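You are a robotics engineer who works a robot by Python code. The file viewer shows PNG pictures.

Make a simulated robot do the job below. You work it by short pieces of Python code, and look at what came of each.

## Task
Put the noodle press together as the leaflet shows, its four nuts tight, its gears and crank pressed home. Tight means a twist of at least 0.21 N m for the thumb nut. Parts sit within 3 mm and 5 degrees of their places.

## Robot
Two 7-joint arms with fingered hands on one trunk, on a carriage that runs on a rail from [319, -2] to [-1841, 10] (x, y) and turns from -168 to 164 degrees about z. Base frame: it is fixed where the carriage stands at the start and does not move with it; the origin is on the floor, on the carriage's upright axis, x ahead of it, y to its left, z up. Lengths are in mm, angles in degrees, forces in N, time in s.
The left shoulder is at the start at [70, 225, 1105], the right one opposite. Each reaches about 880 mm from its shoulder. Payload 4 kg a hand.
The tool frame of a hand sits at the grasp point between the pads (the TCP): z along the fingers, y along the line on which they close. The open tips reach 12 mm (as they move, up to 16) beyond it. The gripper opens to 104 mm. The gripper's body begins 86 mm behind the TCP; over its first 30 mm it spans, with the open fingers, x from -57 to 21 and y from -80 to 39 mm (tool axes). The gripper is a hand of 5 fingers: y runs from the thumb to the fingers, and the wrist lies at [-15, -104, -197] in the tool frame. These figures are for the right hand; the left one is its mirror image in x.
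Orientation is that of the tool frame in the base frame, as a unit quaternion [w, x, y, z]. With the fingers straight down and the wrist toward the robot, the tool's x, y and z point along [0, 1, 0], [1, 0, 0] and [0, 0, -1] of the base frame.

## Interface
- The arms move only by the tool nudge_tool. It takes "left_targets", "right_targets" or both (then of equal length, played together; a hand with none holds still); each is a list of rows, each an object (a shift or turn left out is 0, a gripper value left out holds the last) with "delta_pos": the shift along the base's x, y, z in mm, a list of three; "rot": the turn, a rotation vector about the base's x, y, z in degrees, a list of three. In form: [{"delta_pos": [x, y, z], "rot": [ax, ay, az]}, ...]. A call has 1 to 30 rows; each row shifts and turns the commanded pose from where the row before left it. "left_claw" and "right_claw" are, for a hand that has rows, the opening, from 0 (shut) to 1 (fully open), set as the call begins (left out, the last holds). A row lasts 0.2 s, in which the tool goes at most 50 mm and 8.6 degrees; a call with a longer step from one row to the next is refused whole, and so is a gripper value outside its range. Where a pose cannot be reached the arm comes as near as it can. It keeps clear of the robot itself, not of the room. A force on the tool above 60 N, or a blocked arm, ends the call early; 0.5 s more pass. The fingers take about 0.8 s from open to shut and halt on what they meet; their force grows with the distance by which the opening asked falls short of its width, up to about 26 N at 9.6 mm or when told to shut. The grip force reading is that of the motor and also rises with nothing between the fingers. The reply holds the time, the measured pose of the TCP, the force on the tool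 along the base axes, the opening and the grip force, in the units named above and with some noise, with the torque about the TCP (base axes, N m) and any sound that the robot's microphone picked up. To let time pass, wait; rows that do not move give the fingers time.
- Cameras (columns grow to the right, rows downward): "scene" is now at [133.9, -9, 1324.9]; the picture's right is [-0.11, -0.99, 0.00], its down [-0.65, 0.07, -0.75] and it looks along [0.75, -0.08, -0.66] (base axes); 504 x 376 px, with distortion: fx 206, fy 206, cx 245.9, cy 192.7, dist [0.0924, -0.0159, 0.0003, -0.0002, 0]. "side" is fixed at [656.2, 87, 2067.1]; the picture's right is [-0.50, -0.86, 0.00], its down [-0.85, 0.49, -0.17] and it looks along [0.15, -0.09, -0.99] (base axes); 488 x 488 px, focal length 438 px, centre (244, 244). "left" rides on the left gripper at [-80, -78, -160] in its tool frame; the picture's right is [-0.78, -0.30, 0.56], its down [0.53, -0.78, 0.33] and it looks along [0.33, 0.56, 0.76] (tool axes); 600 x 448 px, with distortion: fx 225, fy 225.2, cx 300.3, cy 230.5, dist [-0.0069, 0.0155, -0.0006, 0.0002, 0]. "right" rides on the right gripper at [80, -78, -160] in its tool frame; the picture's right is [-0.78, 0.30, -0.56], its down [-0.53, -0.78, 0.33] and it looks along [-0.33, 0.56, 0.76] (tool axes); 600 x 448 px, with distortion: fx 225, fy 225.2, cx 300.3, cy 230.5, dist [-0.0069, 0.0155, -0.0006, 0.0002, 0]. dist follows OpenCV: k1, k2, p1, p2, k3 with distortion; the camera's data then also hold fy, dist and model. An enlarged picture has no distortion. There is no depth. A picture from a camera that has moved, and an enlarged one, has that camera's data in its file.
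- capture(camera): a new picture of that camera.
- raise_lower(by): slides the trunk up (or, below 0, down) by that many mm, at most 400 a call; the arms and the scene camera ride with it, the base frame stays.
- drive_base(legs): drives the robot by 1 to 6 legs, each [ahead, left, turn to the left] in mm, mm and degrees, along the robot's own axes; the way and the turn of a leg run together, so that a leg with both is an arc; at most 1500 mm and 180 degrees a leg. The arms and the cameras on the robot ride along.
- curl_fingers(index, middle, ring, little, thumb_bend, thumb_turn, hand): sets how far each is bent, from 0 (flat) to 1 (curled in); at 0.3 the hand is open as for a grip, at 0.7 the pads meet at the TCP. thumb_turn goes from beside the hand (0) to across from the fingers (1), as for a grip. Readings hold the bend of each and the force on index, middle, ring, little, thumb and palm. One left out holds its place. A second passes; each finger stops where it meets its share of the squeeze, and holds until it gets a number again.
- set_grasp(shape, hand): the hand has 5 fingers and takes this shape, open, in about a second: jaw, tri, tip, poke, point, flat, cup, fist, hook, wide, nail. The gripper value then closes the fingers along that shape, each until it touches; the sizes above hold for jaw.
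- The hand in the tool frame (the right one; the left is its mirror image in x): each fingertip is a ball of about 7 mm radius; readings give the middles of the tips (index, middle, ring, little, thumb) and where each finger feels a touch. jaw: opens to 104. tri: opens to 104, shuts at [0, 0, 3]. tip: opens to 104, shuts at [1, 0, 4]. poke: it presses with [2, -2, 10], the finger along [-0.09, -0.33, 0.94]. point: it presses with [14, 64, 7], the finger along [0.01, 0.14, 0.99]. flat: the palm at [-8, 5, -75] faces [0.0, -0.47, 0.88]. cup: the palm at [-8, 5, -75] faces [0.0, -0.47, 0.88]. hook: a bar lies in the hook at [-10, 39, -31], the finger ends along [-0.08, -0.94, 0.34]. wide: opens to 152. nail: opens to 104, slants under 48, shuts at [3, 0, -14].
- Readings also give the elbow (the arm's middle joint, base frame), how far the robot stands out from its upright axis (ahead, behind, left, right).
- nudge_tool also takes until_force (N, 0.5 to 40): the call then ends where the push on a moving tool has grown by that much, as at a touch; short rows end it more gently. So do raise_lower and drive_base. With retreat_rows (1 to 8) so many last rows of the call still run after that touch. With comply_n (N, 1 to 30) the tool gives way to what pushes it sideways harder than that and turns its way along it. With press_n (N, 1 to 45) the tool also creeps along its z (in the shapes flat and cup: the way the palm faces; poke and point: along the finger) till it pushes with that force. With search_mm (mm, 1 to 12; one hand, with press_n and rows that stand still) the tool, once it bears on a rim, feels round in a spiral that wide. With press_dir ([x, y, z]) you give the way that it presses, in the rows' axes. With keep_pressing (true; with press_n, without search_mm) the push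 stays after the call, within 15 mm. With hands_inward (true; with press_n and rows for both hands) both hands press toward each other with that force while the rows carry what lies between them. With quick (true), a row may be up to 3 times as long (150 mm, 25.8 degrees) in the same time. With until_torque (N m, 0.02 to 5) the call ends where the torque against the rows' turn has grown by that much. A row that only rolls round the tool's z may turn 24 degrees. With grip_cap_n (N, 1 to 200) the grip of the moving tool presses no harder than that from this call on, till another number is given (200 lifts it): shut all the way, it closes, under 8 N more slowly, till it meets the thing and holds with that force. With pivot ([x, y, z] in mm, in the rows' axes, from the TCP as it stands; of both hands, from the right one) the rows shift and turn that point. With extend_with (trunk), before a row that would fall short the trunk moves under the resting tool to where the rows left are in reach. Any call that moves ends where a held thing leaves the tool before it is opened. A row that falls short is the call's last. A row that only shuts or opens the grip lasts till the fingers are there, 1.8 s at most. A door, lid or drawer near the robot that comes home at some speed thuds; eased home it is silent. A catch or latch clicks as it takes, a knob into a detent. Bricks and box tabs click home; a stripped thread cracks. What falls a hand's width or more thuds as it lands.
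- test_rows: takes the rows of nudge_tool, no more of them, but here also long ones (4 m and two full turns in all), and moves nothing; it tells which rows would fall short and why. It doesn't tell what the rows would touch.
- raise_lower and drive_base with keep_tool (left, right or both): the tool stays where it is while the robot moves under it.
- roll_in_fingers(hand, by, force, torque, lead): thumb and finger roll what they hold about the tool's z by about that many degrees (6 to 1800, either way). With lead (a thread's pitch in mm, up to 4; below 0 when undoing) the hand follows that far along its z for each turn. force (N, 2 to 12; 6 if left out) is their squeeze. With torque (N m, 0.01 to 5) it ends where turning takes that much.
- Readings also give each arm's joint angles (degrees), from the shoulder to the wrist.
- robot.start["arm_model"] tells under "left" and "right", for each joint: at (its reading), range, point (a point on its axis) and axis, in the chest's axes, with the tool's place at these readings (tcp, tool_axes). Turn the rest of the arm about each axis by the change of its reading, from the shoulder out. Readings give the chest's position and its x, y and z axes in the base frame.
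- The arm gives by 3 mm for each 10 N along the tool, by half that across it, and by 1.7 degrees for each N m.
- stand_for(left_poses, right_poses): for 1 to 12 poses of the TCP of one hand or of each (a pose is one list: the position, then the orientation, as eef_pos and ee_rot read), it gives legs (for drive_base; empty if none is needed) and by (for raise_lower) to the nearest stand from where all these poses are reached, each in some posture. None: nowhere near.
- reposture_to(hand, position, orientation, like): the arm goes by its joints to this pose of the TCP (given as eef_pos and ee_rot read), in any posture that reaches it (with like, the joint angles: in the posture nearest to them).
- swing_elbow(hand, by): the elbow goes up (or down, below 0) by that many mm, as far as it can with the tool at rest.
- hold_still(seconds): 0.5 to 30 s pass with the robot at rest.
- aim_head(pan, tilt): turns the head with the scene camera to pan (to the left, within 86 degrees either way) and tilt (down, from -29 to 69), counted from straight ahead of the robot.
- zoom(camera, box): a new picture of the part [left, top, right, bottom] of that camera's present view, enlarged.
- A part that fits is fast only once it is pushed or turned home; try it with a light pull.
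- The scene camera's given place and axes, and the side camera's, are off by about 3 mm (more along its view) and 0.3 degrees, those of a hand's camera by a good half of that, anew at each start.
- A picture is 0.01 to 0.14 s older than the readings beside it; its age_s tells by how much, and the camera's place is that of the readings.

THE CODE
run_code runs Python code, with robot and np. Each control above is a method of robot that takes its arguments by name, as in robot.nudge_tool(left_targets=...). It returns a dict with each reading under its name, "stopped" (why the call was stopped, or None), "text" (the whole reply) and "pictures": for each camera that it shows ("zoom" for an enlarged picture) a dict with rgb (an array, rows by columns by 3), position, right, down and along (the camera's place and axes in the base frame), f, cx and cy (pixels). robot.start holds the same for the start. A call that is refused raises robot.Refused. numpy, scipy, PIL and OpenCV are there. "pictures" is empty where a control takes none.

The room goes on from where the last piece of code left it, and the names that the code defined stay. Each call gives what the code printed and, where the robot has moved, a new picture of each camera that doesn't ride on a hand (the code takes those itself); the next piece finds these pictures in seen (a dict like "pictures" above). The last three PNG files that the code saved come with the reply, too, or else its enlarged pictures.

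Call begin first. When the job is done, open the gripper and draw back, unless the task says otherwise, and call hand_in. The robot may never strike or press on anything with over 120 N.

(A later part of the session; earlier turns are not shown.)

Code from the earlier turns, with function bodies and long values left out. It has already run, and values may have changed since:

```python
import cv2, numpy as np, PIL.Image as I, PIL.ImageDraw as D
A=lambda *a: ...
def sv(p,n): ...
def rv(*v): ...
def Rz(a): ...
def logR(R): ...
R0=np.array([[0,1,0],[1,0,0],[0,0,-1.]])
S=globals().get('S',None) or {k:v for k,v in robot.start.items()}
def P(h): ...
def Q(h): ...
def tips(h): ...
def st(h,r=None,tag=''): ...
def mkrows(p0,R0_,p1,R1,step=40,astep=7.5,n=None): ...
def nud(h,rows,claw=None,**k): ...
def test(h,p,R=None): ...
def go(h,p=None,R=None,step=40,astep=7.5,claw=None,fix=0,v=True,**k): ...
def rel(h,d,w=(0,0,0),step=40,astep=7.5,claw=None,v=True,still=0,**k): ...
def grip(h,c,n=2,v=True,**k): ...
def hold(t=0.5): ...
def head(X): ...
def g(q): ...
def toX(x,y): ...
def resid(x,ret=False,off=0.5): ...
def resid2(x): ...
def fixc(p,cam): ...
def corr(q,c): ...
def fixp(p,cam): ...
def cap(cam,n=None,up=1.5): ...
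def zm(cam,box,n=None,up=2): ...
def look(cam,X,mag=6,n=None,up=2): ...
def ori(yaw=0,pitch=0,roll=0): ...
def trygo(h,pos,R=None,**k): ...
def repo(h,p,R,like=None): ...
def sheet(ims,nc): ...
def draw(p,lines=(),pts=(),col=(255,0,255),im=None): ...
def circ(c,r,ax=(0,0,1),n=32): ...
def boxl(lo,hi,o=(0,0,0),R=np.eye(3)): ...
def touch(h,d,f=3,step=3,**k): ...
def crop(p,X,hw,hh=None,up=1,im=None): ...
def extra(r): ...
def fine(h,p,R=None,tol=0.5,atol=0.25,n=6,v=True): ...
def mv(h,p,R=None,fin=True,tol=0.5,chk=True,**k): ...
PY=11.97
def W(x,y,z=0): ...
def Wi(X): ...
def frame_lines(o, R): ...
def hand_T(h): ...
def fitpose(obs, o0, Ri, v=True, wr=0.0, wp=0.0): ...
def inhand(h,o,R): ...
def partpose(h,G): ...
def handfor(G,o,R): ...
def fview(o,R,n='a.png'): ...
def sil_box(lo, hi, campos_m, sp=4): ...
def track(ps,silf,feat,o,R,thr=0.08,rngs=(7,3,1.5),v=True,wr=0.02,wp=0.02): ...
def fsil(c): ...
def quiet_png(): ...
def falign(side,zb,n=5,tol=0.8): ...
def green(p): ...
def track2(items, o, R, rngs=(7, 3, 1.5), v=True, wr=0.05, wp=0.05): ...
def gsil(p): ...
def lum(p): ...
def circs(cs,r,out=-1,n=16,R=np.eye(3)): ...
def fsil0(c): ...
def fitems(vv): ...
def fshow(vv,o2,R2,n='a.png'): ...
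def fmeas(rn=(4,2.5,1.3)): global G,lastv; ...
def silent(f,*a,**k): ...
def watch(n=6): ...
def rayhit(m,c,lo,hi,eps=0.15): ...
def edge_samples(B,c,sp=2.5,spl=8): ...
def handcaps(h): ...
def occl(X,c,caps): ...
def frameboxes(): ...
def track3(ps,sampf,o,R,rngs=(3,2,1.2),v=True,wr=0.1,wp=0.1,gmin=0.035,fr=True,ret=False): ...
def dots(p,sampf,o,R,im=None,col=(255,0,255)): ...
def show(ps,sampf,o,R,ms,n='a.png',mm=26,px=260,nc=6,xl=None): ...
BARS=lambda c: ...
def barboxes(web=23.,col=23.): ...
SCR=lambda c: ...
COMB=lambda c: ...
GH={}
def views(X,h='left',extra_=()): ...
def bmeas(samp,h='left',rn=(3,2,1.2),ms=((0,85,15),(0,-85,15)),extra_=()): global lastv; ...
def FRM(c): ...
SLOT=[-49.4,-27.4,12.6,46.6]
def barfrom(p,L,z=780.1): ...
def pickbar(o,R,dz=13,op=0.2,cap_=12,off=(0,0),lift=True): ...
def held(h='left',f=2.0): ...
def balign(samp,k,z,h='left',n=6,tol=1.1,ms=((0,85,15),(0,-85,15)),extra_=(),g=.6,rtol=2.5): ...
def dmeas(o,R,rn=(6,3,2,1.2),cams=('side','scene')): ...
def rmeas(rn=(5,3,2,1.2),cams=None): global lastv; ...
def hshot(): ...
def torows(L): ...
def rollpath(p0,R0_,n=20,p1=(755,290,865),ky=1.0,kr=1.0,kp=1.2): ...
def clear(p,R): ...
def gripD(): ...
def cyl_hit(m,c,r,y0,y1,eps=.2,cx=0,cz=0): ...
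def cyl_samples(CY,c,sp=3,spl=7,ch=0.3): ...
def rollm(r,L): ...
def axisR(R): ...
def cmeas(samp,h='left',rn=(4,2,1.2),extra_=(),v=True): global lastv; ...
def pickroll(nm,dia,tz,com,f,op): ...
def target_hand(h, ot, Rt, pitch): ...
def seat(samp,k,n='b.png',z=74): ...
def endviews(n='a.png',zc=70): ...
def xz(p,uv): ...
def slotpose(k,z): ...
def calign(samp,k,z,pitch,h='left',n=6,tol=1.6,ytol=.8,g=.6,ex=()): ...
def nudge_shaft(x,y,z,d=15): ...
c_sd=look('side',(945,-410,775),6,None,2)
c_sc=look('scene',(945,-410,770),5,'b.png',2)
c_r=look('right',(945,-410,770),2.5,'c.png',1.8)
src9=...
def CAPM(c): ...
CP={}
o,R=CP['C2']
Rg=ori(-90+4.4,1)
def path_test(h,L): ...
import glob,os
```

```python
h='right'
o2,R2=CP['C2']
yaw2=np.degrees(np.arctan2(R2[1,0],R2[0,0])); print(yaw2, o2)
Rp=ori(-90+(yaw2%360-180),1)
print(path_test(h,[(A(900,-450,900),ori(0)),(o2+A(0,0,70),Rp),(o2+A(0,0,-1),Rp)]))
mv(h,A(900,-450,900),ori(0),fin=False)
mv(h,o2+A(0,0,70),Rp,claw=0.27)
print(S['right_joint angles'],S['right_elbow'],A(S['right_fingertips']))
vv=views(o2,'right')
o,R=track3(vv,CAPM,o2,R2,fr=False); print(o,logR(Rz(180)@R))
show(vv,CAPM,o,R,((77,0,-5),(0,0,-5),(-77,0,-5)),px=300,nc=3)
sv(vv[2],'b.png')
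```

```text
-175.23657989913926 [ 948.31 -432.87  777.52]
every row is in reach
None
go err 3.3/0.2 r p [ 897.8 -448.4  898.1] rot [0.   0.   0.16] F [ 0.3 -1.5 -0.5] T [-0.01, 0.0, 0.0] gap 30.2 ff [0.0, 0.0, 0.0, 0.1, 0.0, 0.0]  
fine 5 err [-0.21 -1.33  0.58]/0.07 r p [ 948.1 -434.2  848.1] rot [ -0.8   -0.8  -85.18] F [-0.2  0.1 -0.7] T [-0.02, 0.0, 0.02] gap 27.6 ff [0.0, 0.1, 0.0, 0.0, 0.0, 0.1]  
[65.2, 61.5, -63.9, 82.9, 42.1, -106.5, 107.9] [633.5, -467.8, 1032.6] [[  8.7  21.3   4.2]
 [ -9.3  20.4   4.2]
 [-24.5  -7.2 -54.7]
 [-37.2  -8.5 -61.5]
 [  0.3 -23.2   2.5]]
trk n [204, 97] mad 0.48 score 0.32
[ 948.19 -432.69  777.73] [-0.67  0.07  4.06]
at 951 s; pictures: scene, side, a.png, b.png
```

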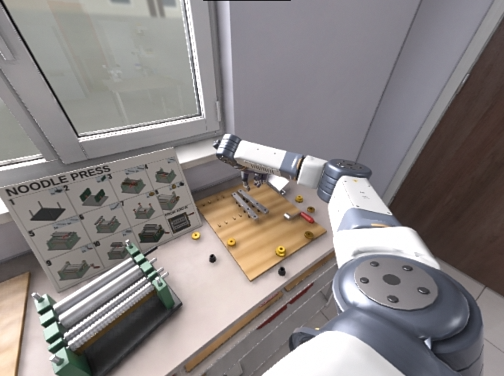

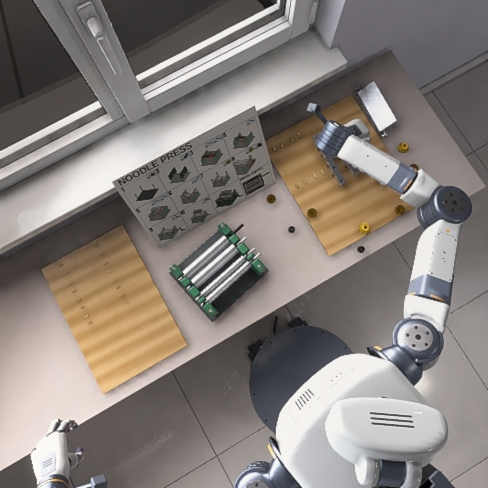

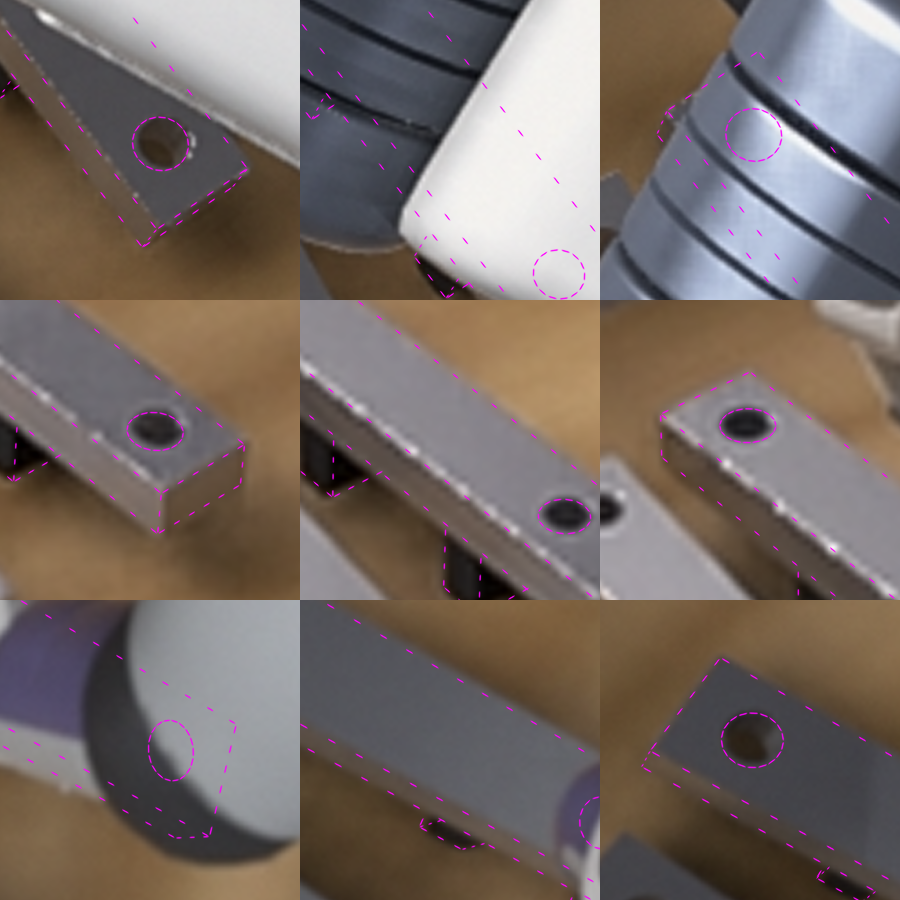

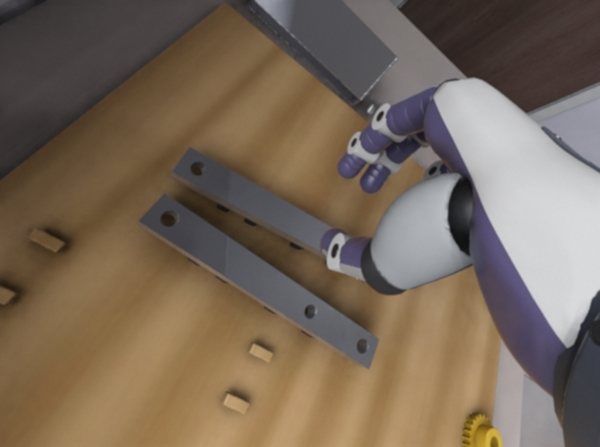

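```python
o2=A(948.25,-432.8,777.6); Rp=ori(-90+4.4,1)
mv(h,o2+A(0,0,22),Rp,claw=0.23,step=20)
print(A(S['right_fingertips']))
pp=o2+A(0,0,-1.3)+Rp@A(0,0.9,0)
r=touch(h,pp-P(h),f=2.5,step=4)
fine(h,pp,Rp,tol=.7,n=3)
print(tips(h)); 
vv=[look('scene',o2,6,None,1.5),look('right',o2,2.5,None,1.2)]
sv(sheet([v['rgb'] for v in vv],2),'a.png')
```

```text
fine 5 err [1.65 0.4  2.5 ]/0.51 r p [ 949.9 -432.4  802.1] rot [ -0.8   -0.45 -85.99] F [-0.8  0.5  0.5] T [0.04, -0.04, -0.01] gap 22.8 ff [0.1, 0.0, 0.0, 0.0, 0.0, 0.0]  
[[  8.5  19.2   3.1]
 [ -8.8  18.9   4. ]
 [-24.5  -7.2 -54.7]
 [-36.4  -8.  -61.6]
 [ -0.4 -18.8   3.3]]
touch r p [ 946.6 -433.   776.2] rot [ -0.89  -0.54 -85.98] F [-0.2  0.2  0.4] T [0.01, -0.01, 0.02] gap 22.8 ff [0.0, 0.0, 0.1, 0.0, 0.0, 0.0]  
fine 2 err [-0.92 -0.6  -0.62]/0.25 r p [ 947.4 -434.3  775.7] rot [ -0.8   -0.98 -85.41] F [ 0.5 -0.6 -0.1] T [-0.01, -0.02, 0.0] gap 22.8 ff [0.0, 0.0, 0.0, 0.0, 0.0, 0.0]  
[[ 957.42 -452.82  773.  ]
 [ 940.15 -453.92  772.07]
 [ 922.25 -427.99  830.22]
 [ 910.3  -428.01  837.08]
 [ 945.51 -415.66  772.02]]
at 959 s; pictures: scene, side, a.png
```

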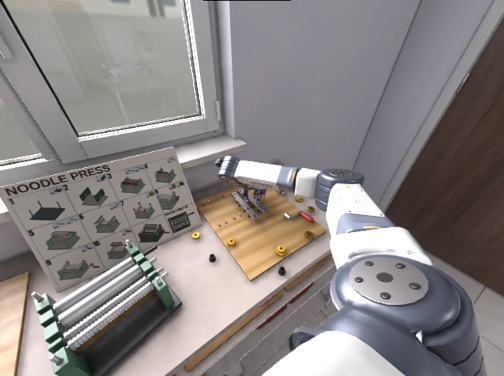

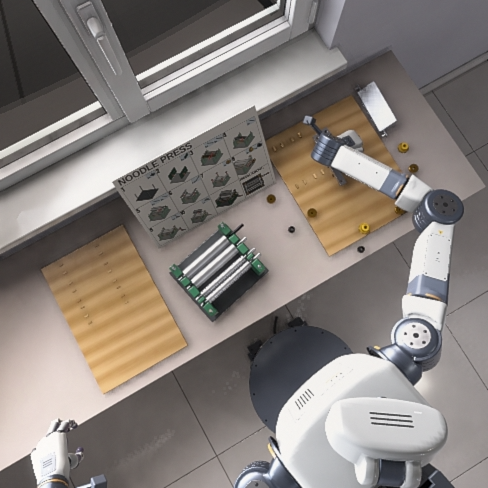

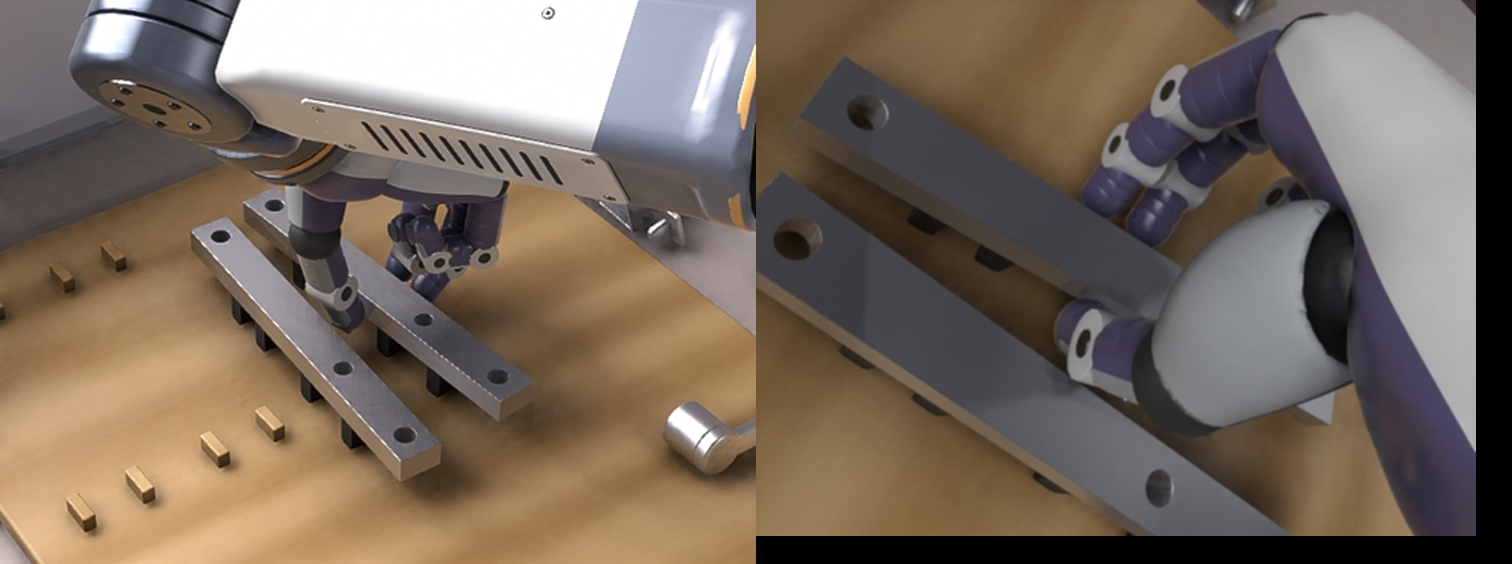

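```python
nud(h,[{'delta_pos':[0.4,1.2,0.5]},{}]); hold(.7); print(tips(h)[[0,1,4]])
grip(h,0.14,n=5,grip_cap_n=4)
print(tips(h)[[0,1,4]],S['right_touch'])
grip(h,0.09,n=4,grip_cap_n=12)
print(tips(h)[[0,1,4]],S['right_touch'])
vv=views(o2,'right')
o,R=track3(vv[1:],CAPM,o2,R2,fr=False); print(o,logR(Rz(180)@R))
show(vv[1:],CAPM,o,R,((77,0,-5),(29,0,-5),(-77,0,-5)),px=300,nc=3)
```

```text
[[ 960.12 -451.52  774.7 ]
 [ 942.85 -452.62  773.77]
 [ 948.21 -414.36  773.72]]
grip r p [ 950.1 -433.1  777.3] rot [ -0.8   -0.98 -85.41] F ('mean', [-0.1, -0.01, -0.08]) T [-0.02, 0.01, 0.0] gap 18.7 ff [1.1, 1.8, 0.1, 0.0, 2.6, 0.0]  
[[ 959.38 -449.98  774.26]
 [ 942.38 -449.35  773.6 ]
 [ 948.82 -417.03  773.08]] [[9.4, 11.7, 4.3], [-9.0, 9.8, 3.6], None, None, [-0.3, -8.8, 1.7]]
grip r p [ 950.  -433.2  777.3] rot [ -0.8   -0.98 -85.41] F ('mean', [-0.14, -0.08, 0.17]) T [-0.01, 0.0, 0.0] gap 16.7 ff [4.6, 5.5, 0.0, 0.0, 10.0, 0.1]  
[[ 960.75 -447.05  774.01]
 [ 944.19 -449.49  773.81]
 [ 948.8  -418.22  773.8 ]] [[8.7, 10.9, 4.4], [-8.5, 9.5, 3.6], None, None, [0.3, -10.5, 3.3]]
trk n [114, 88] mad 0.40 score 0.40
[ 947.64 -431.57  778.97] [-2.03  0.34  3.27]
at 963 s; pictures: scene, side, a.png
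```

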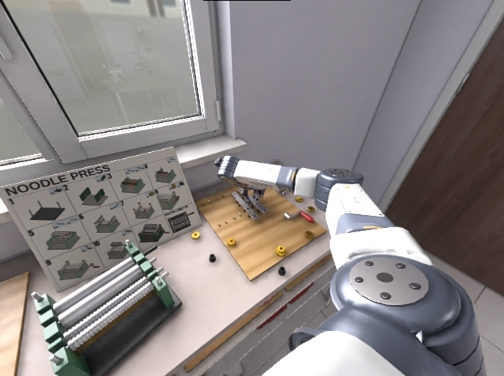

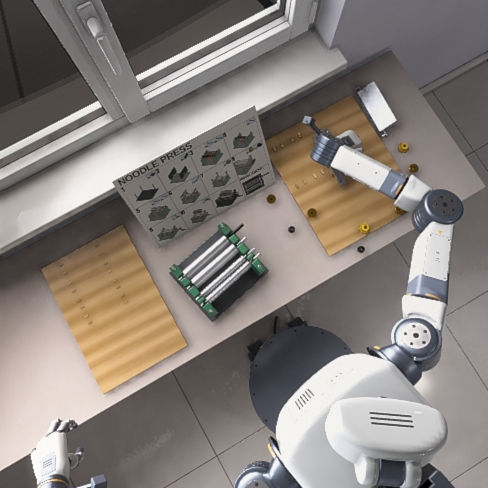

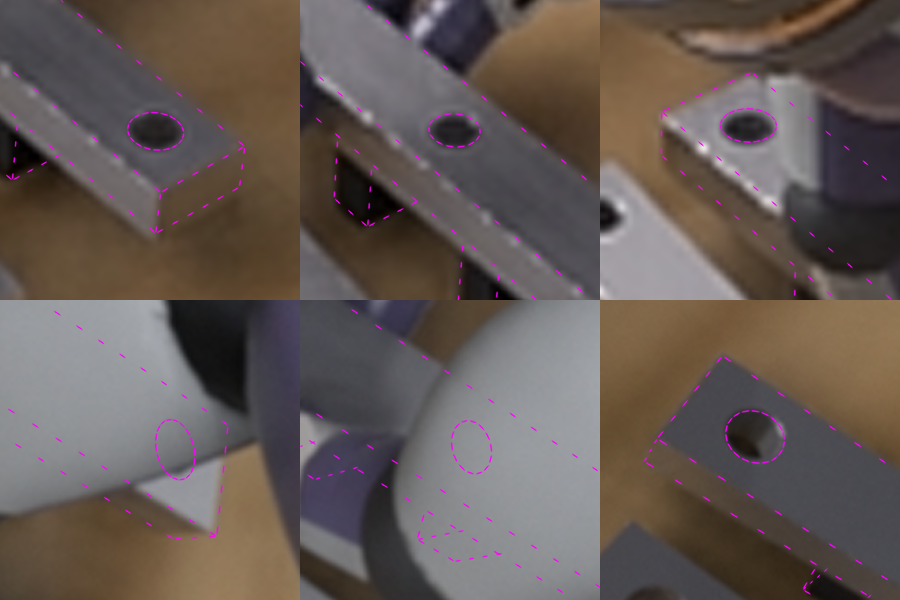

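```python
GH[h]=inhand(h,A(948,-432.3,778.2),R)
held(h)
r=rel(h,(0,0,40),step=8); held(h)
r=rel(h,(0,0,80),step=25); held(h)
def cappose(side,z): return W(0.4*(side>0),side*89.85,z),Rz(PY)
hp,hR=handfor(GH[h],*cappose(1,175))
path_test(h,[(A(880,-300,930),ori(0)),(A(820,-60,960),ori(60)),(hp,hR)])
mv(h,A(880,-300,930),ori(0),fin=False,astep=6); held(h)
mv(h,A(820,-60,960),ori(60),fin=False,astep=6); held(h)
mv(h,hp,hR,fin=False,astep=6); held(h)
head(W(0,90,110))
print(S['right_joint angles'],S['right_elbow'])
```

```text
rel r p [ 948.3 -431.8  816.8] rot [ -0.71  -1.07 -85.41] F [-0.2 -0.1 -1.9] T [0.01, 0.0, -0.05] gap 16.6 ff [4.6, 5.4, 0.1, 0.0, 9.8, 0.0]  
rel r p [ 950.2 -433.1  897.6] rot [ -0.71  -1.07 -85.41] F [-0.2 -0.2 -1. ] T [0.0, -0.01, 0.01] gap 16.4 ff [4.8, 5.4, 0.0, 0.1, 10.2, 0.0]  
every row is in reach
go err 2.5/0.4 r p [ 878.1 -298.5  930.6] rot [-0.24  0.24 -0.16] F [ 0.1 -0.4 -0.2] T [-0.01, 0.02, 0.02] gap 16.2 ff [4.5, 5.7, 0.0, 0.0, 10.1, 0.1]  
go err 1.4/0.3 r p [821.2 -60.5 959.6] rot [ 0.25 -0.08 59.98] F [ 0.5 -0.4 -1.5] T [-0.04, 0.0, -0.02] gap 16.2 ff [4.5, 5.6, 0.0, 0.1, 10.1, 0.0]  
go err 2.1/0.4 r p [791.7 167.2 928.3] rot [  2.42  -2.61 103.64] F [-0.2 -1.2 -0.9] T [0.01, -0.01, 0.0] gap 16.2 ff [4.5, 5.6, 0.0, 0.0, 10.1, 0.1]  
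[76.1, 17.9, -67.5, 90.8, 92.7, -71.0, -25.3] [750.2, -238.5, 1026.4]
at 975 s; pictures: scene, side
```

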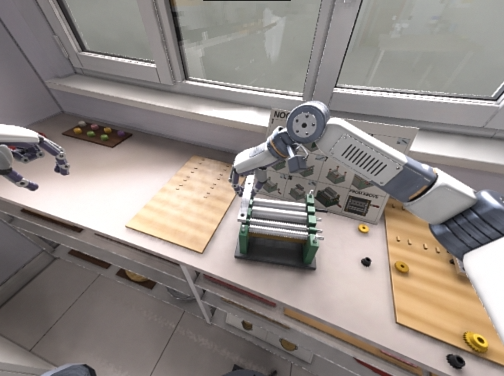

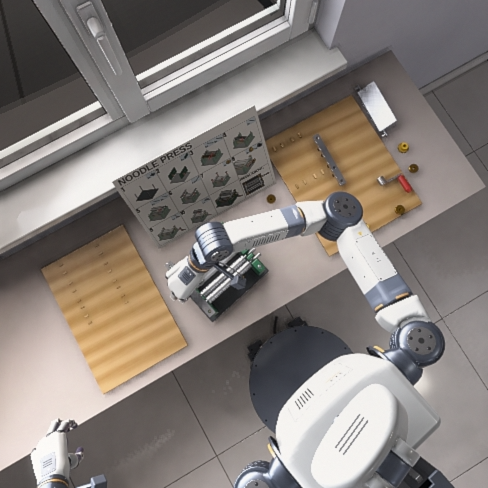

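```python
print(logR(Q('left')@R0.T)); print(test('left',A(800,380,865),ori(-70,15)))
mv('left',A(800,380,865),ori(-70,15),fin=False)
hold(.5)
def kmeas(side,h='right',rn=(3,2,1.2),cams=(('side',5),('scene',3.3),('right',1.5),('left',2.2))):
    global lastv
    o,R=partpose(h,GH[h]); lastv=[look(c,o,m,None,1) for c,m in cams]
    o,R=track3(lastv,CAPM,o,R,rngs=rn); GH[h]=inhand(h,o,R)
    print(' t',S['t'],'rot',logR(Rz(-PY)@R),'B',Wi(o+R@A(77.7,0,-9.5)),'F',Wi(o+R@A(-77.7,0,-9.5)),'tcp',-GH[h][1].T@GH[h][0])
    xl=[circ(W(x,side*89.85,z),r) for x in(-77.7,77.7) for z,r in((123.4,3.2),(110,4),(94,4))]
    show(lastv,CAPM,o,R,((77.7,0,-15),(-77.7,0,-15)),px=330,nc=4,mm=32,xl=xl)
    return o,R
o,R=kmeas(1,rn=(4,3,2,1.2))
sv(sheet([v['rgb'] for v in lastv],2),'b.png')
```

```text
[ 0.08  0.41 -3.4 ]
every row is in reach
left fingertips at the last pose, as now bent (base frame): [[801.0, 352.0, 867.0], [818.0, 358.0, 868.0], [816.0, 409.0, 916.0], [826.0, 416.0, 922.0], [790.0, 406.0, 854.0]]
go err 2.1/0.5 l p [801.4 379.9 863.5] rot [ -9.6  -12.89 -69.83] F [-0.8 -0.3  0.2] T [-0.01, 0.01, -0.02] gap 41.3 ff [0.0, 0.1, 0.0, 0.0, 0.0, 0.0]  
trk n [102, 124, 90, 170] mad 0.29 score 0.51
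 t 978.4 rot [ 2.95 -0.9  -0.77] B [ 75.02  89.44 164.22] F [-80.35  91.6  161.82] tcp [ 0.1  -0.    0.49]
at 978 s; pictures: scene, side, a.png, b.png
```

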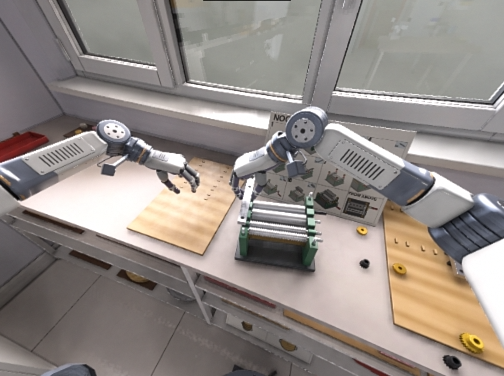

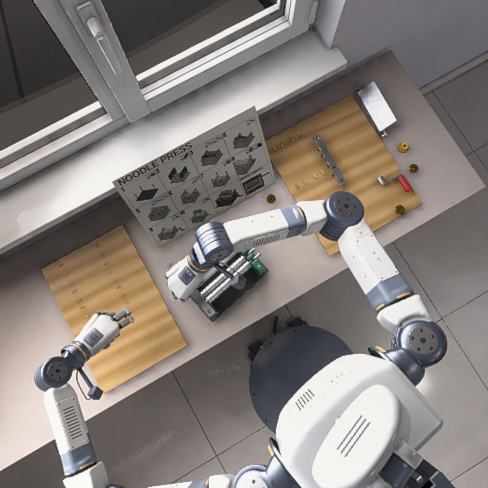

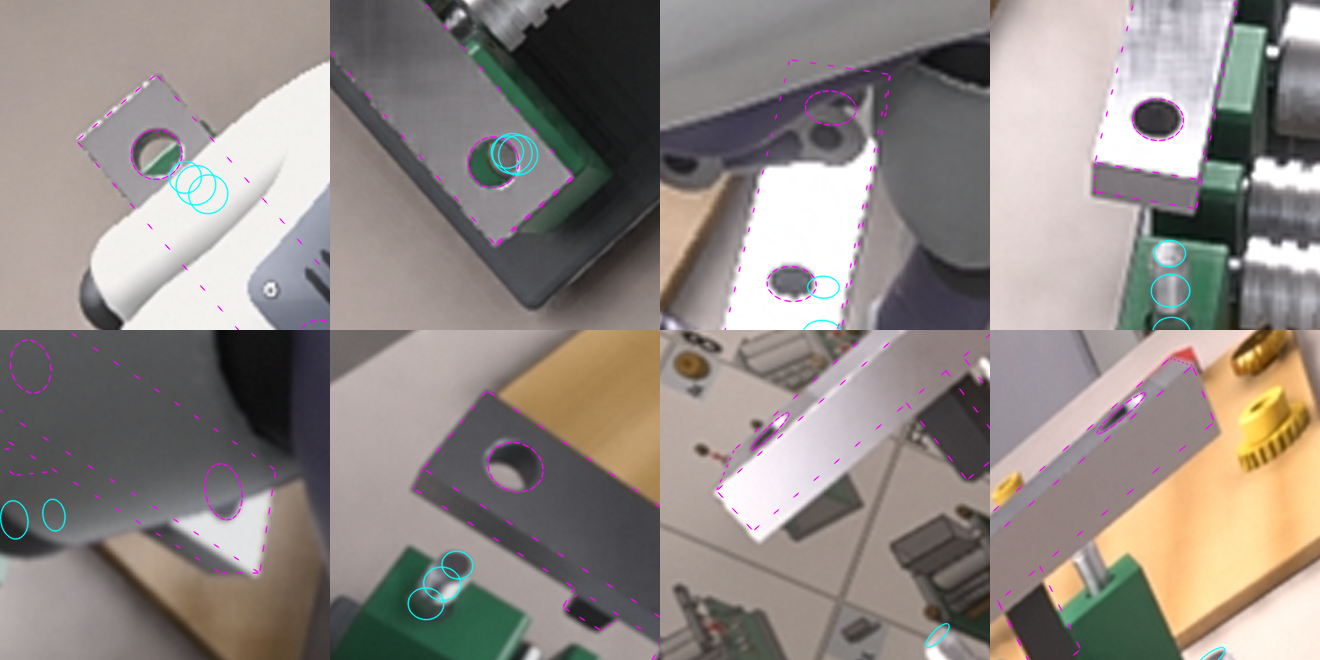

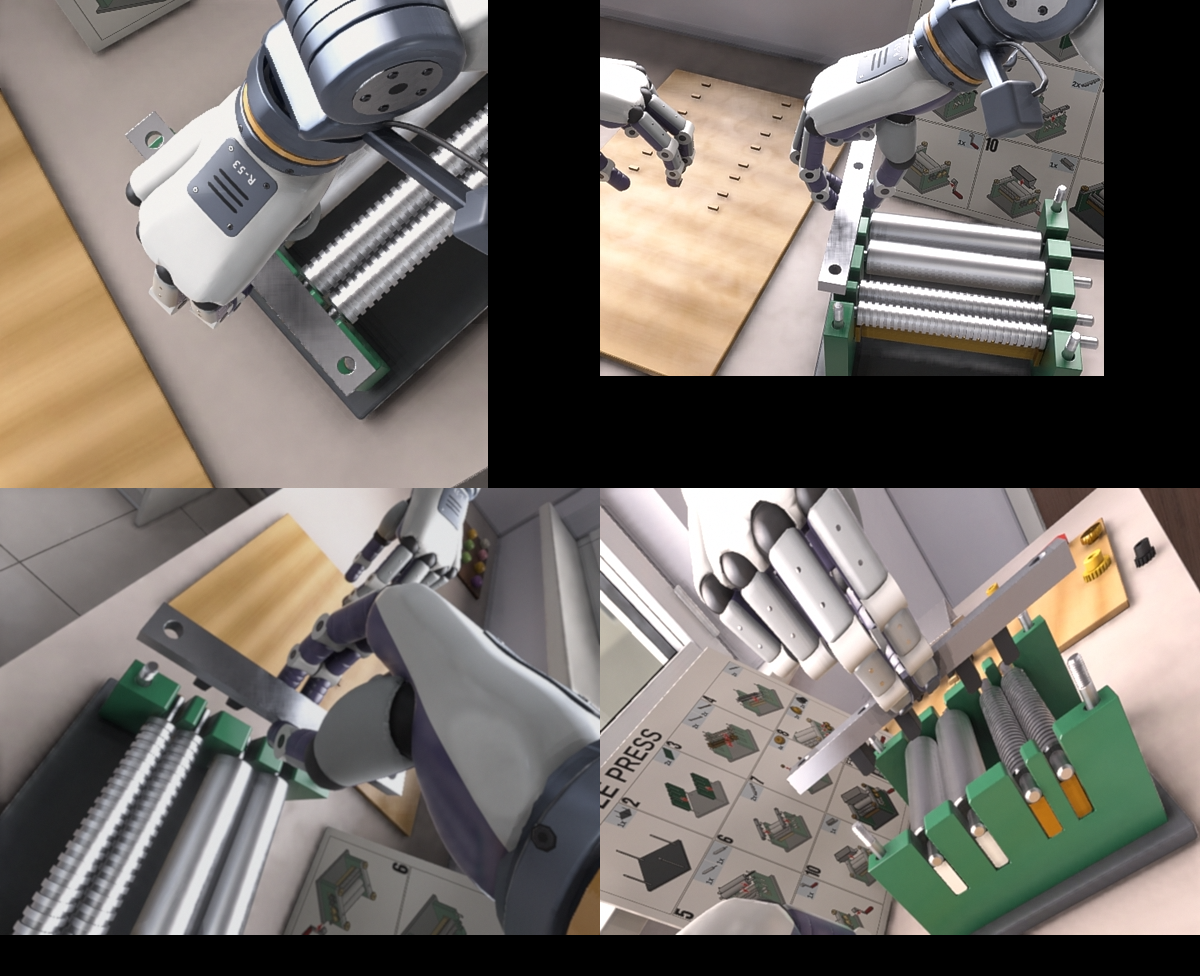

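```python
def capm(T,pw=7.5,H=27):
    def f(c):
        B=[((-89.7,-9.8,-T),(89.7,9.8,0))]+[((x-4.7,-pw,-H),(x+4.7,pw,-T)) for x in SLOT]
        m,d=edge_samples(B,c,3,5); k=~((np.abs(m[:,2]+T)<.1)&(np.abs(m[:,1])<9)&(np.abs(m[:,0])<89)); m,d=m[k],d[k]
        if c[2]>0:
            L=circs([(-77.7,0,0),(77.7,0,0)],4.8,n=18)+circs([(29.6,0,0)],4.4,n=14); m=np.r_[m,A([l[0] for l in L])]; d=np.r_[d,A([l[1] for l in L])]
        return m,d
    return f
for T in(9.5,10.5,11.2,11.8,12.5):
    oo,RR,s=track3(lastv,capm(T),o,R,rngs=(2,1.2),v=False,ret=True); print(T,round(s,3),Wi(oo),logR(Rz(-PY)@RR))
CAPM=capm(11.6)
o,R=track3(lastv,CAPM,o,R); GH[h]=inhand(h,o,R)
show(lastv,CAPM,o,R,((77.7,0,-15),(40,0,-15),(-40,0,-15),(-77.7,0,-15)),px=300,nc=4,mm=22)
```

```text
9.5 0.528 [ -2.81  90.09 172.52] [ 3.17 -0.92 -0.76]
10.5 0.502 [ -2.81  90.09 172.48] [ 2.9  -0.95 -0.78]
11.2 0.519 [ -2.75  90.15 172.43] [ 2.65 -0.92 -0.79]
11.8 0.606 [ -2.77  90.12 172.51] [ 3.25 -0.89 -0.78]
12.5 0.555 [ -2.77  90.09 172.63] [ 4.36 -0.89 -0.79]
trk n [81, 129, 87, 210] mad 0.29 score 0.57
at 978 s; pictures: a.png
```

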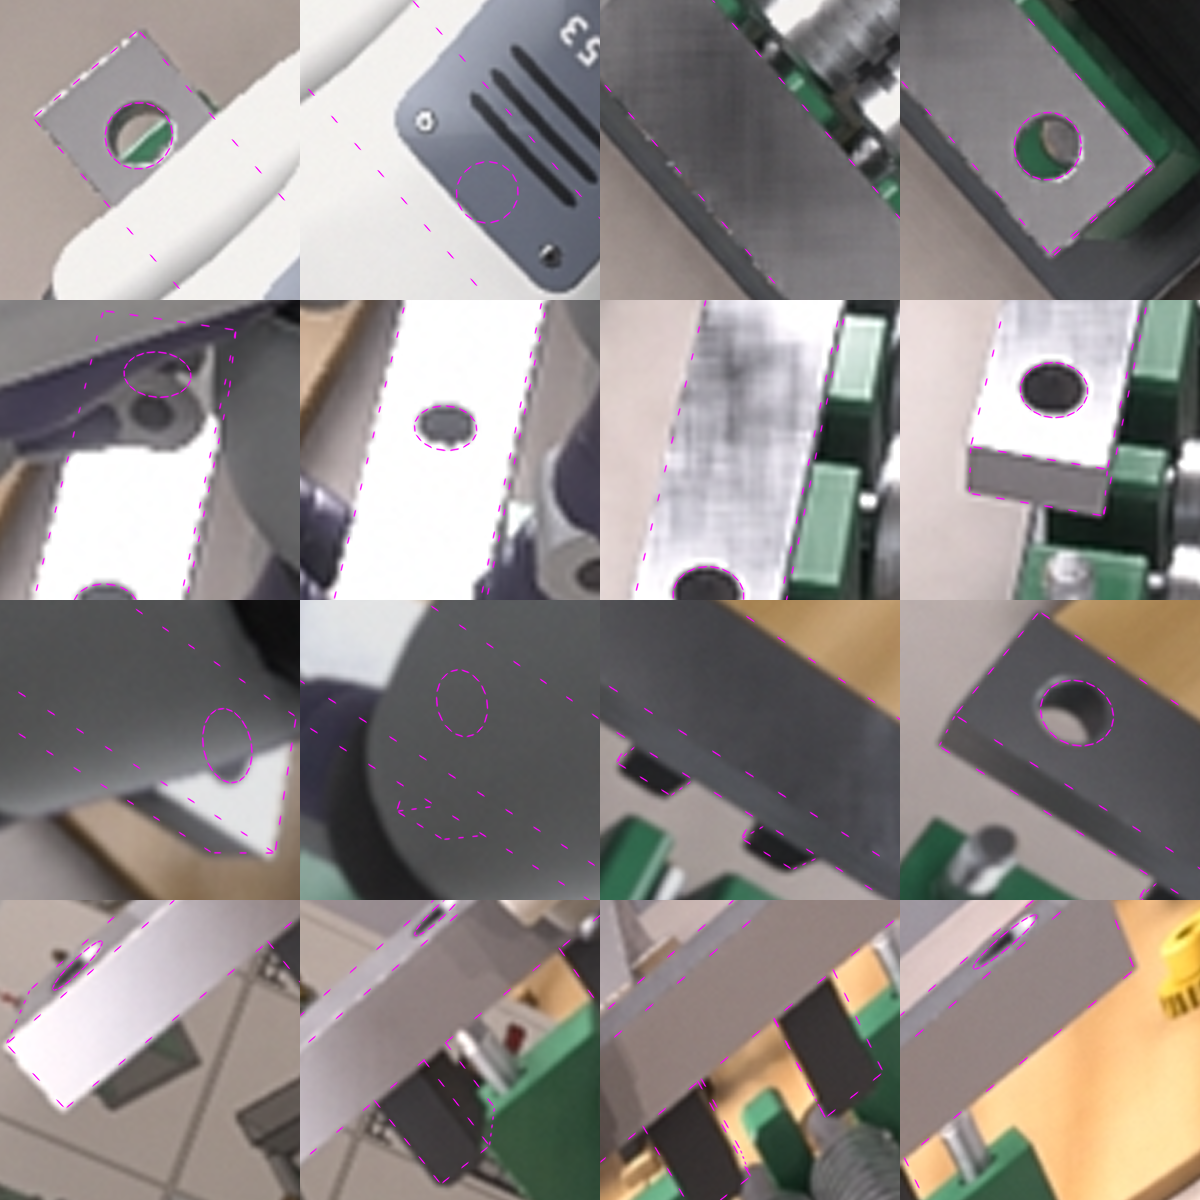

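```python
CT=11.9; CAPM=capm(CT)
def kmeas(side,h='right',rn=(3,2,1.2),cams=(('side',5),('scene',3.3),('right',1.5),('left',2.2))):
    global lastv
    o,R=partpose(h,GH[h]); lastv=[look(c,o,m,None,1) for c,m in cams]
    o,R=track3(lastv,CAPM,o,R,rngs=rn); GH[h]=inhand(h,o,R)
    print(' t',S['t'],'rot',logR(Rz(-PY)@R),'B',Wi(o+R@A(77.7,0,-CT)),'F',Wi(o+R@A(-77.7,0,-CT)),'tcp',-GH[h][1].T@GH[h][0])
    xl=[circ(W(x,side*89.85,z),r) for x in(-77.7,77.7) for z,r in((123.4,3.2),)]
    show(lastv,CAPM,o,R,((77.7,0,-12),(-77.7,0,-12)),px=330,nc=4,mm=26,xl=xl)
    return o,R
def cappose(side,z): return W(0.2*(side>0),side*89.85+.2*(side>0),z),Rz(PY)
def kalign(side,z,h='right',n=6,tol=.8,g=.6,**k):
    ot,Rt=cappose(side,z)
    for i in range(n+1):
        o,R=kmeas(side,h,**k); held(h)
        E=[Rt.T@(o+R@A(s,0,-CT)-ot)-A(s,0,-CT) for s in(77.7,-77.7)]
        if max(np.linalg.norm(E[0][:2]),np.linalg.norm(E[1][:2]))<tol and abs(E[0][2])<2.5 and abs(E[1][2])<2.5 and abs(E[0][2]-E[1][2])<1.3 and abs(logR(Rt.T@R)[0])<1.5: return True
        if i==n: break
        hp,hR=handfor(GH[h],ot,Rt); e=hp-P(h); w=logR(hR@Q(h).T)
        if np.linalg.norm(e)>5: go(h,hp,hR,step=8,astep=1.5,v=False)
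        else: nud(h,mkrows(A(0,0,0),np.eye(3),e*g,rv(w*g),n=3))
        hold(1)
    return False
print(kalign(1,141))
```

```text
trk n [81, 129, 87, 210] mad 0.30 score 0.62
 t 978.4 rot [ 3.41 -0.89 -0.78] B [ 75.15  89.75 161.84] F [-80.22  91.93 159.49] tcp [ 0.01 -0.11  0.46]
trk n [95, 112, 55, 194] mad 0.34 score 0.42
 t 980.7 rot [-0.02  0.05  0.57] B [ 78.21  91.79 130.69] F [-77.18  90.25 130.83] tcp [-1.   -0.06 -0.16]
trk n [97, 109, 71, 211] mad 0.33 score 0.45
 t 982.7 rot [0.15 0.09 0.07] B [ 78.41  90.84 129.67] F [-76.98  90.66 129.92] tcp [-0.76 -0.06 -1.09]
trk n [97, 109, 72, 208] mad 0.35 score 0.44
 t 984.4 rot [0.   0.1  0.04] B [ 78.37  90.79 129.67] F [-77.03  90.67 129.94] tcp [-0.72 -0.07 -1.01]
trk n [97, 106, 78, 214] mad 0.30 score 0.52
 t 986.1 rot [-0.2   0.36 -0.13] B [ 77.12  89.24 128.85] F [-78.28  89.6  129.82] tcp [-0.53  0.29 -0.84]
trk n [97, 105, 80, 207] mad 0.30 score 0.52
 t 987.8 rot [-0.37  0.36 -0.11] B [ 77.13  89.22 128.84] F [-78.27  89.52 129.82] tcp [-0.54  0.31 -0.83]
trk n [100, 101, 79, 211] mad 0.36 score 0.44
 t 989.7 rot [ 0.   -0.24  0.04] B [ 77.86  89.26 129.49] F [-77.54  89.17 128.84] tcp [-0.64  0.53 -0.56]
False
at 990 s; pictures: scene, side, a.png
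```

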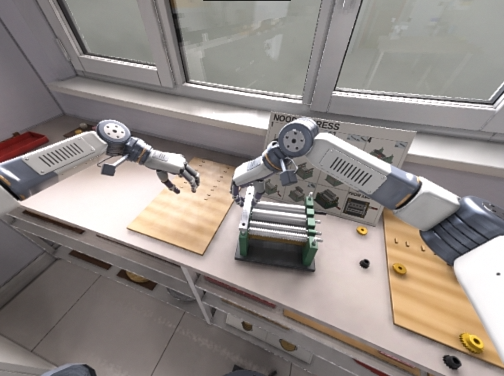

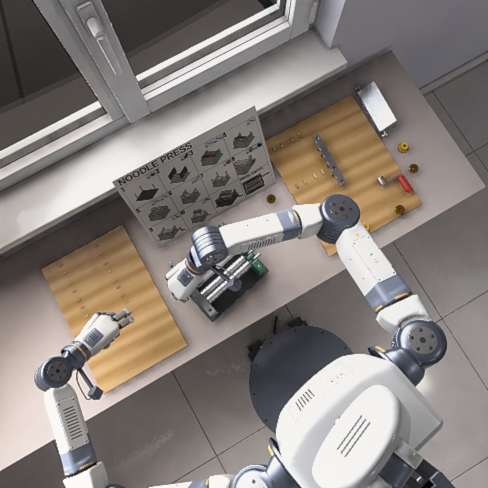

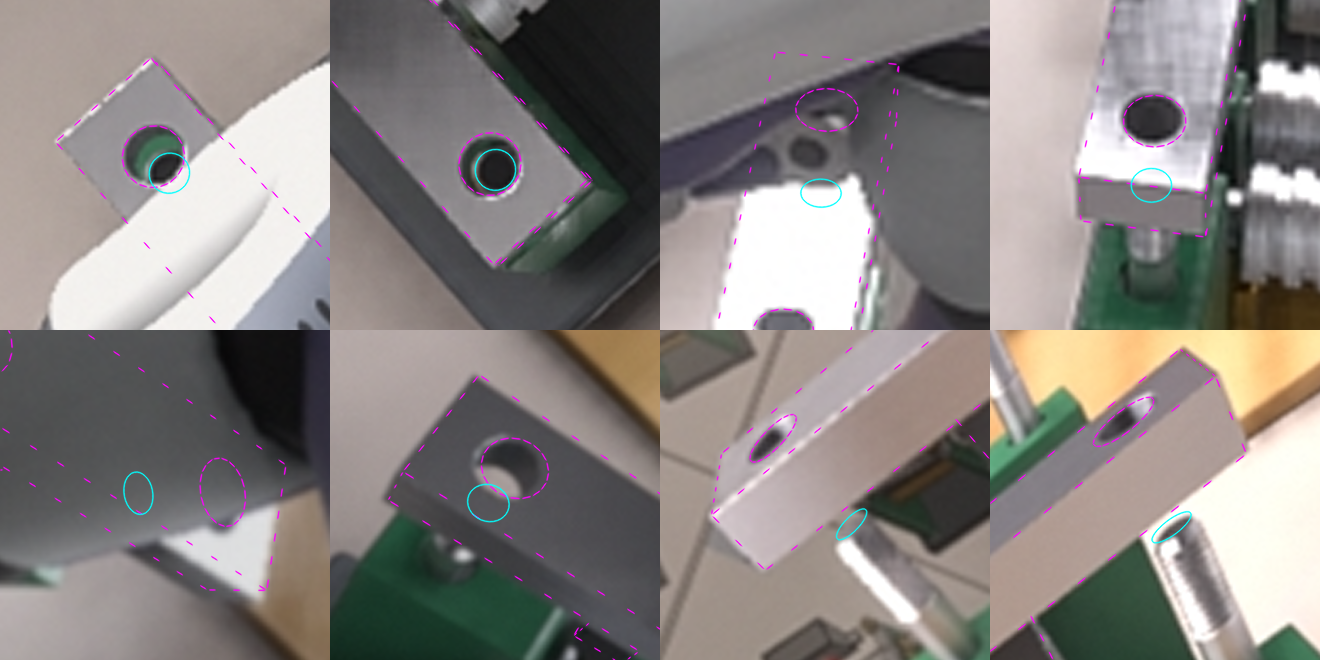

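```python
r=touch(h,A(0,0.3,-14),f=2.5,step=2); hold(.5)
o,R=kmeas(1)
if not r['stopped']:
    ot,Rt=cappose(1,Wi(o)[2]); e=ot-o; print(e)
    r=touch(h,A(e[0]*.6,e[1]*.6,-12),f=2.5,step=2); hold(.5)
    o,R=kmeas(1)
```

```text
touch r p [793.8 168.3 882.7] rot [ -0.28   0.09 103.67] F [ 0.2 -0.7 -0.6] T [0.01, -0.02, -0.01] gap 16.9 ff [5.3, 5.7, 0.0, 0.1, 10.8, 0.0]  
trk n [100, 99, 73, 208] mad 0.31 score 0.52
 t 992.2 rot [-1.01 -0.22 -0.6 ] B [ 78.41  89.26 115.78] F [-76.98  90.88 115.16] tcp [-1.17  0.06 -0.06]
[-0.41 -0.32  0.  ]
touch r p [794.3 167.1 874. ] rot [ -0.28   0.09 103.67] F [0.5 0.5 0.5] T [0.03, 0.02, 0.04] gap 16.7 ff [4.7, 5.7, 0.0, 0.0, 10.5, 0.1] STOP stopped in row 7 (right hand): the force on the tool changed by as much as was asked; the commanded pose now lies on the row's line, as far along as the tool got 
trk n [95, 93, 67, 188] mad 0.31 score 0.49
 t 994.7 rot [-1.42 -0.1  -0.54] B [ 77.88  89.19 107.15] F [-77.51  90.65 106.87] tcp [-0.42 -1.14 -0.34]
at 995 s; pictures: scene, side, a.png
```

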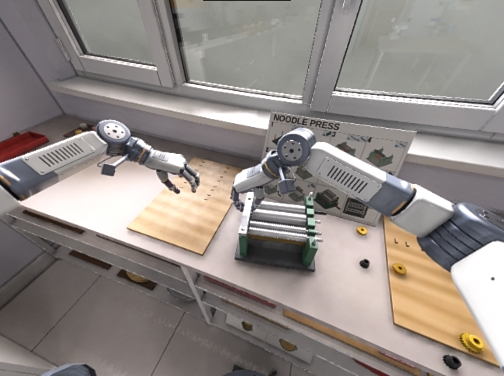

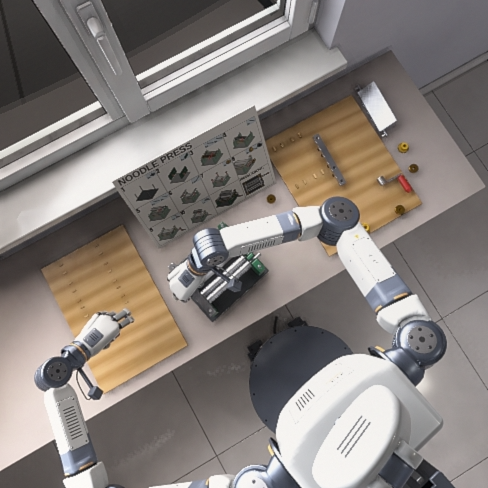

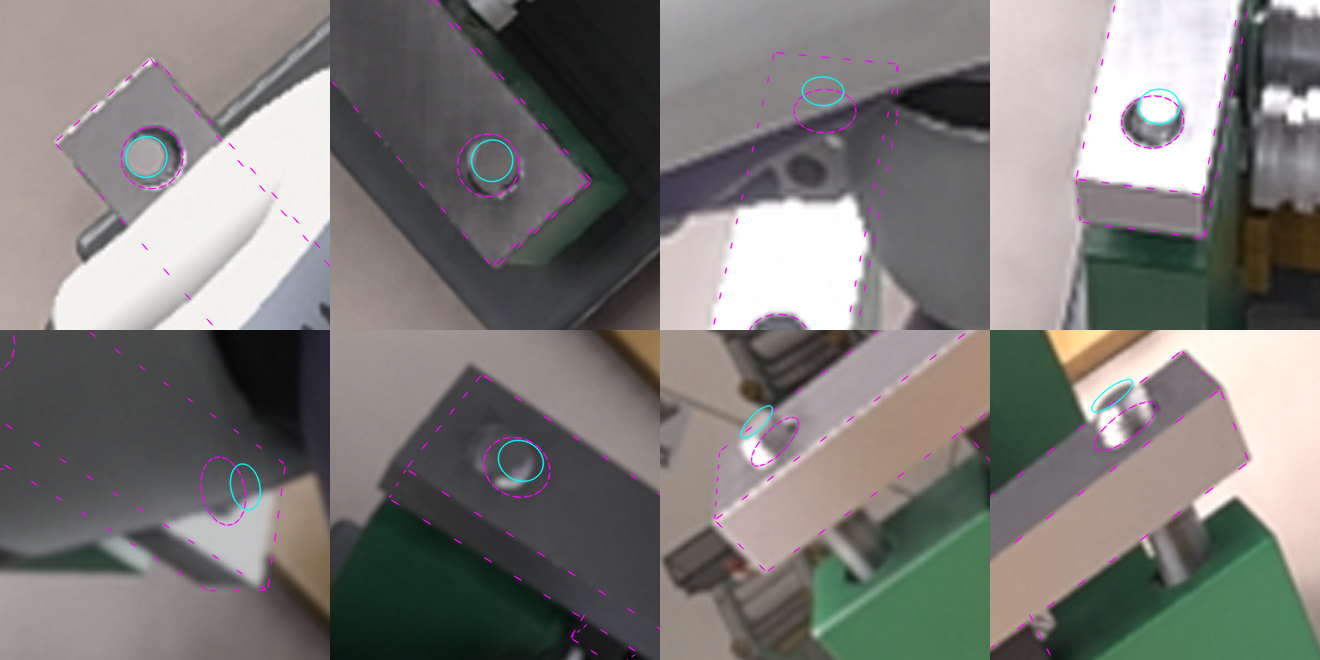

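```python
w=Rz(PY)@A(1.0,0,0.5)
nud(h,mkrows(A(0,0,0),np.eye(3),Rz(PY)@A(0.3,0.1,0.3),rv(w),n=3)); r=hold(.8); st(h,r)
r=touch(h,A(0,0,-15),f=4,step=1.5); r=hold(.6); st(h,r)
o,R=kmeas(1)
sv(sheet([v['rgb'] for v in lastv],2),'b.png')
```

```text
r p [794.5 167.5 873.7] rot [  0.75  -0.75 104.25] F ('mean', [0.12, -0.07, -0.96]) T [-0.02, 0.02, 0.02] gap 16.7 ff [4.5, 5.6, 0.0, 0.1, 10.2, 0.0]  
touch r p [793.8 167.2 861.1] rot [  0.75  -0.75 104.25] F [-1.   0.  -0.5] T [-0.02, -0.03, 0.03] gap 17.0 ff [4.7, 5.8, 0.1, 0.0, 10.8, 0.0] STOP stopped in row 10 (right hand): the force on the tool changed by as much as was asked; the commanded pose now lies on the row's line, as far along as the tool got 
 r p [793.8 167.2 861.1] rot [  0.75  -0.75 104.25] F ('mean', [-0.2, -0.09, 1.36]) T [-0.02, 0.0, -0.01] gap 17.4 ff [4.7, 6.3, 0.1, 0.0, 11.0, 0.1]  
trk n [98, 114, 62, 187] mad 0.31 score 0.49
 t 999.8 rot [ 0.75 -0.02  0.29] B [78.69 90.87 94.58] F [-76.7   90.09  94.54] tcp [-1.73 -1.05 -0.74]
at 1000 s; pictures: scene, side, a.png, b.png
```

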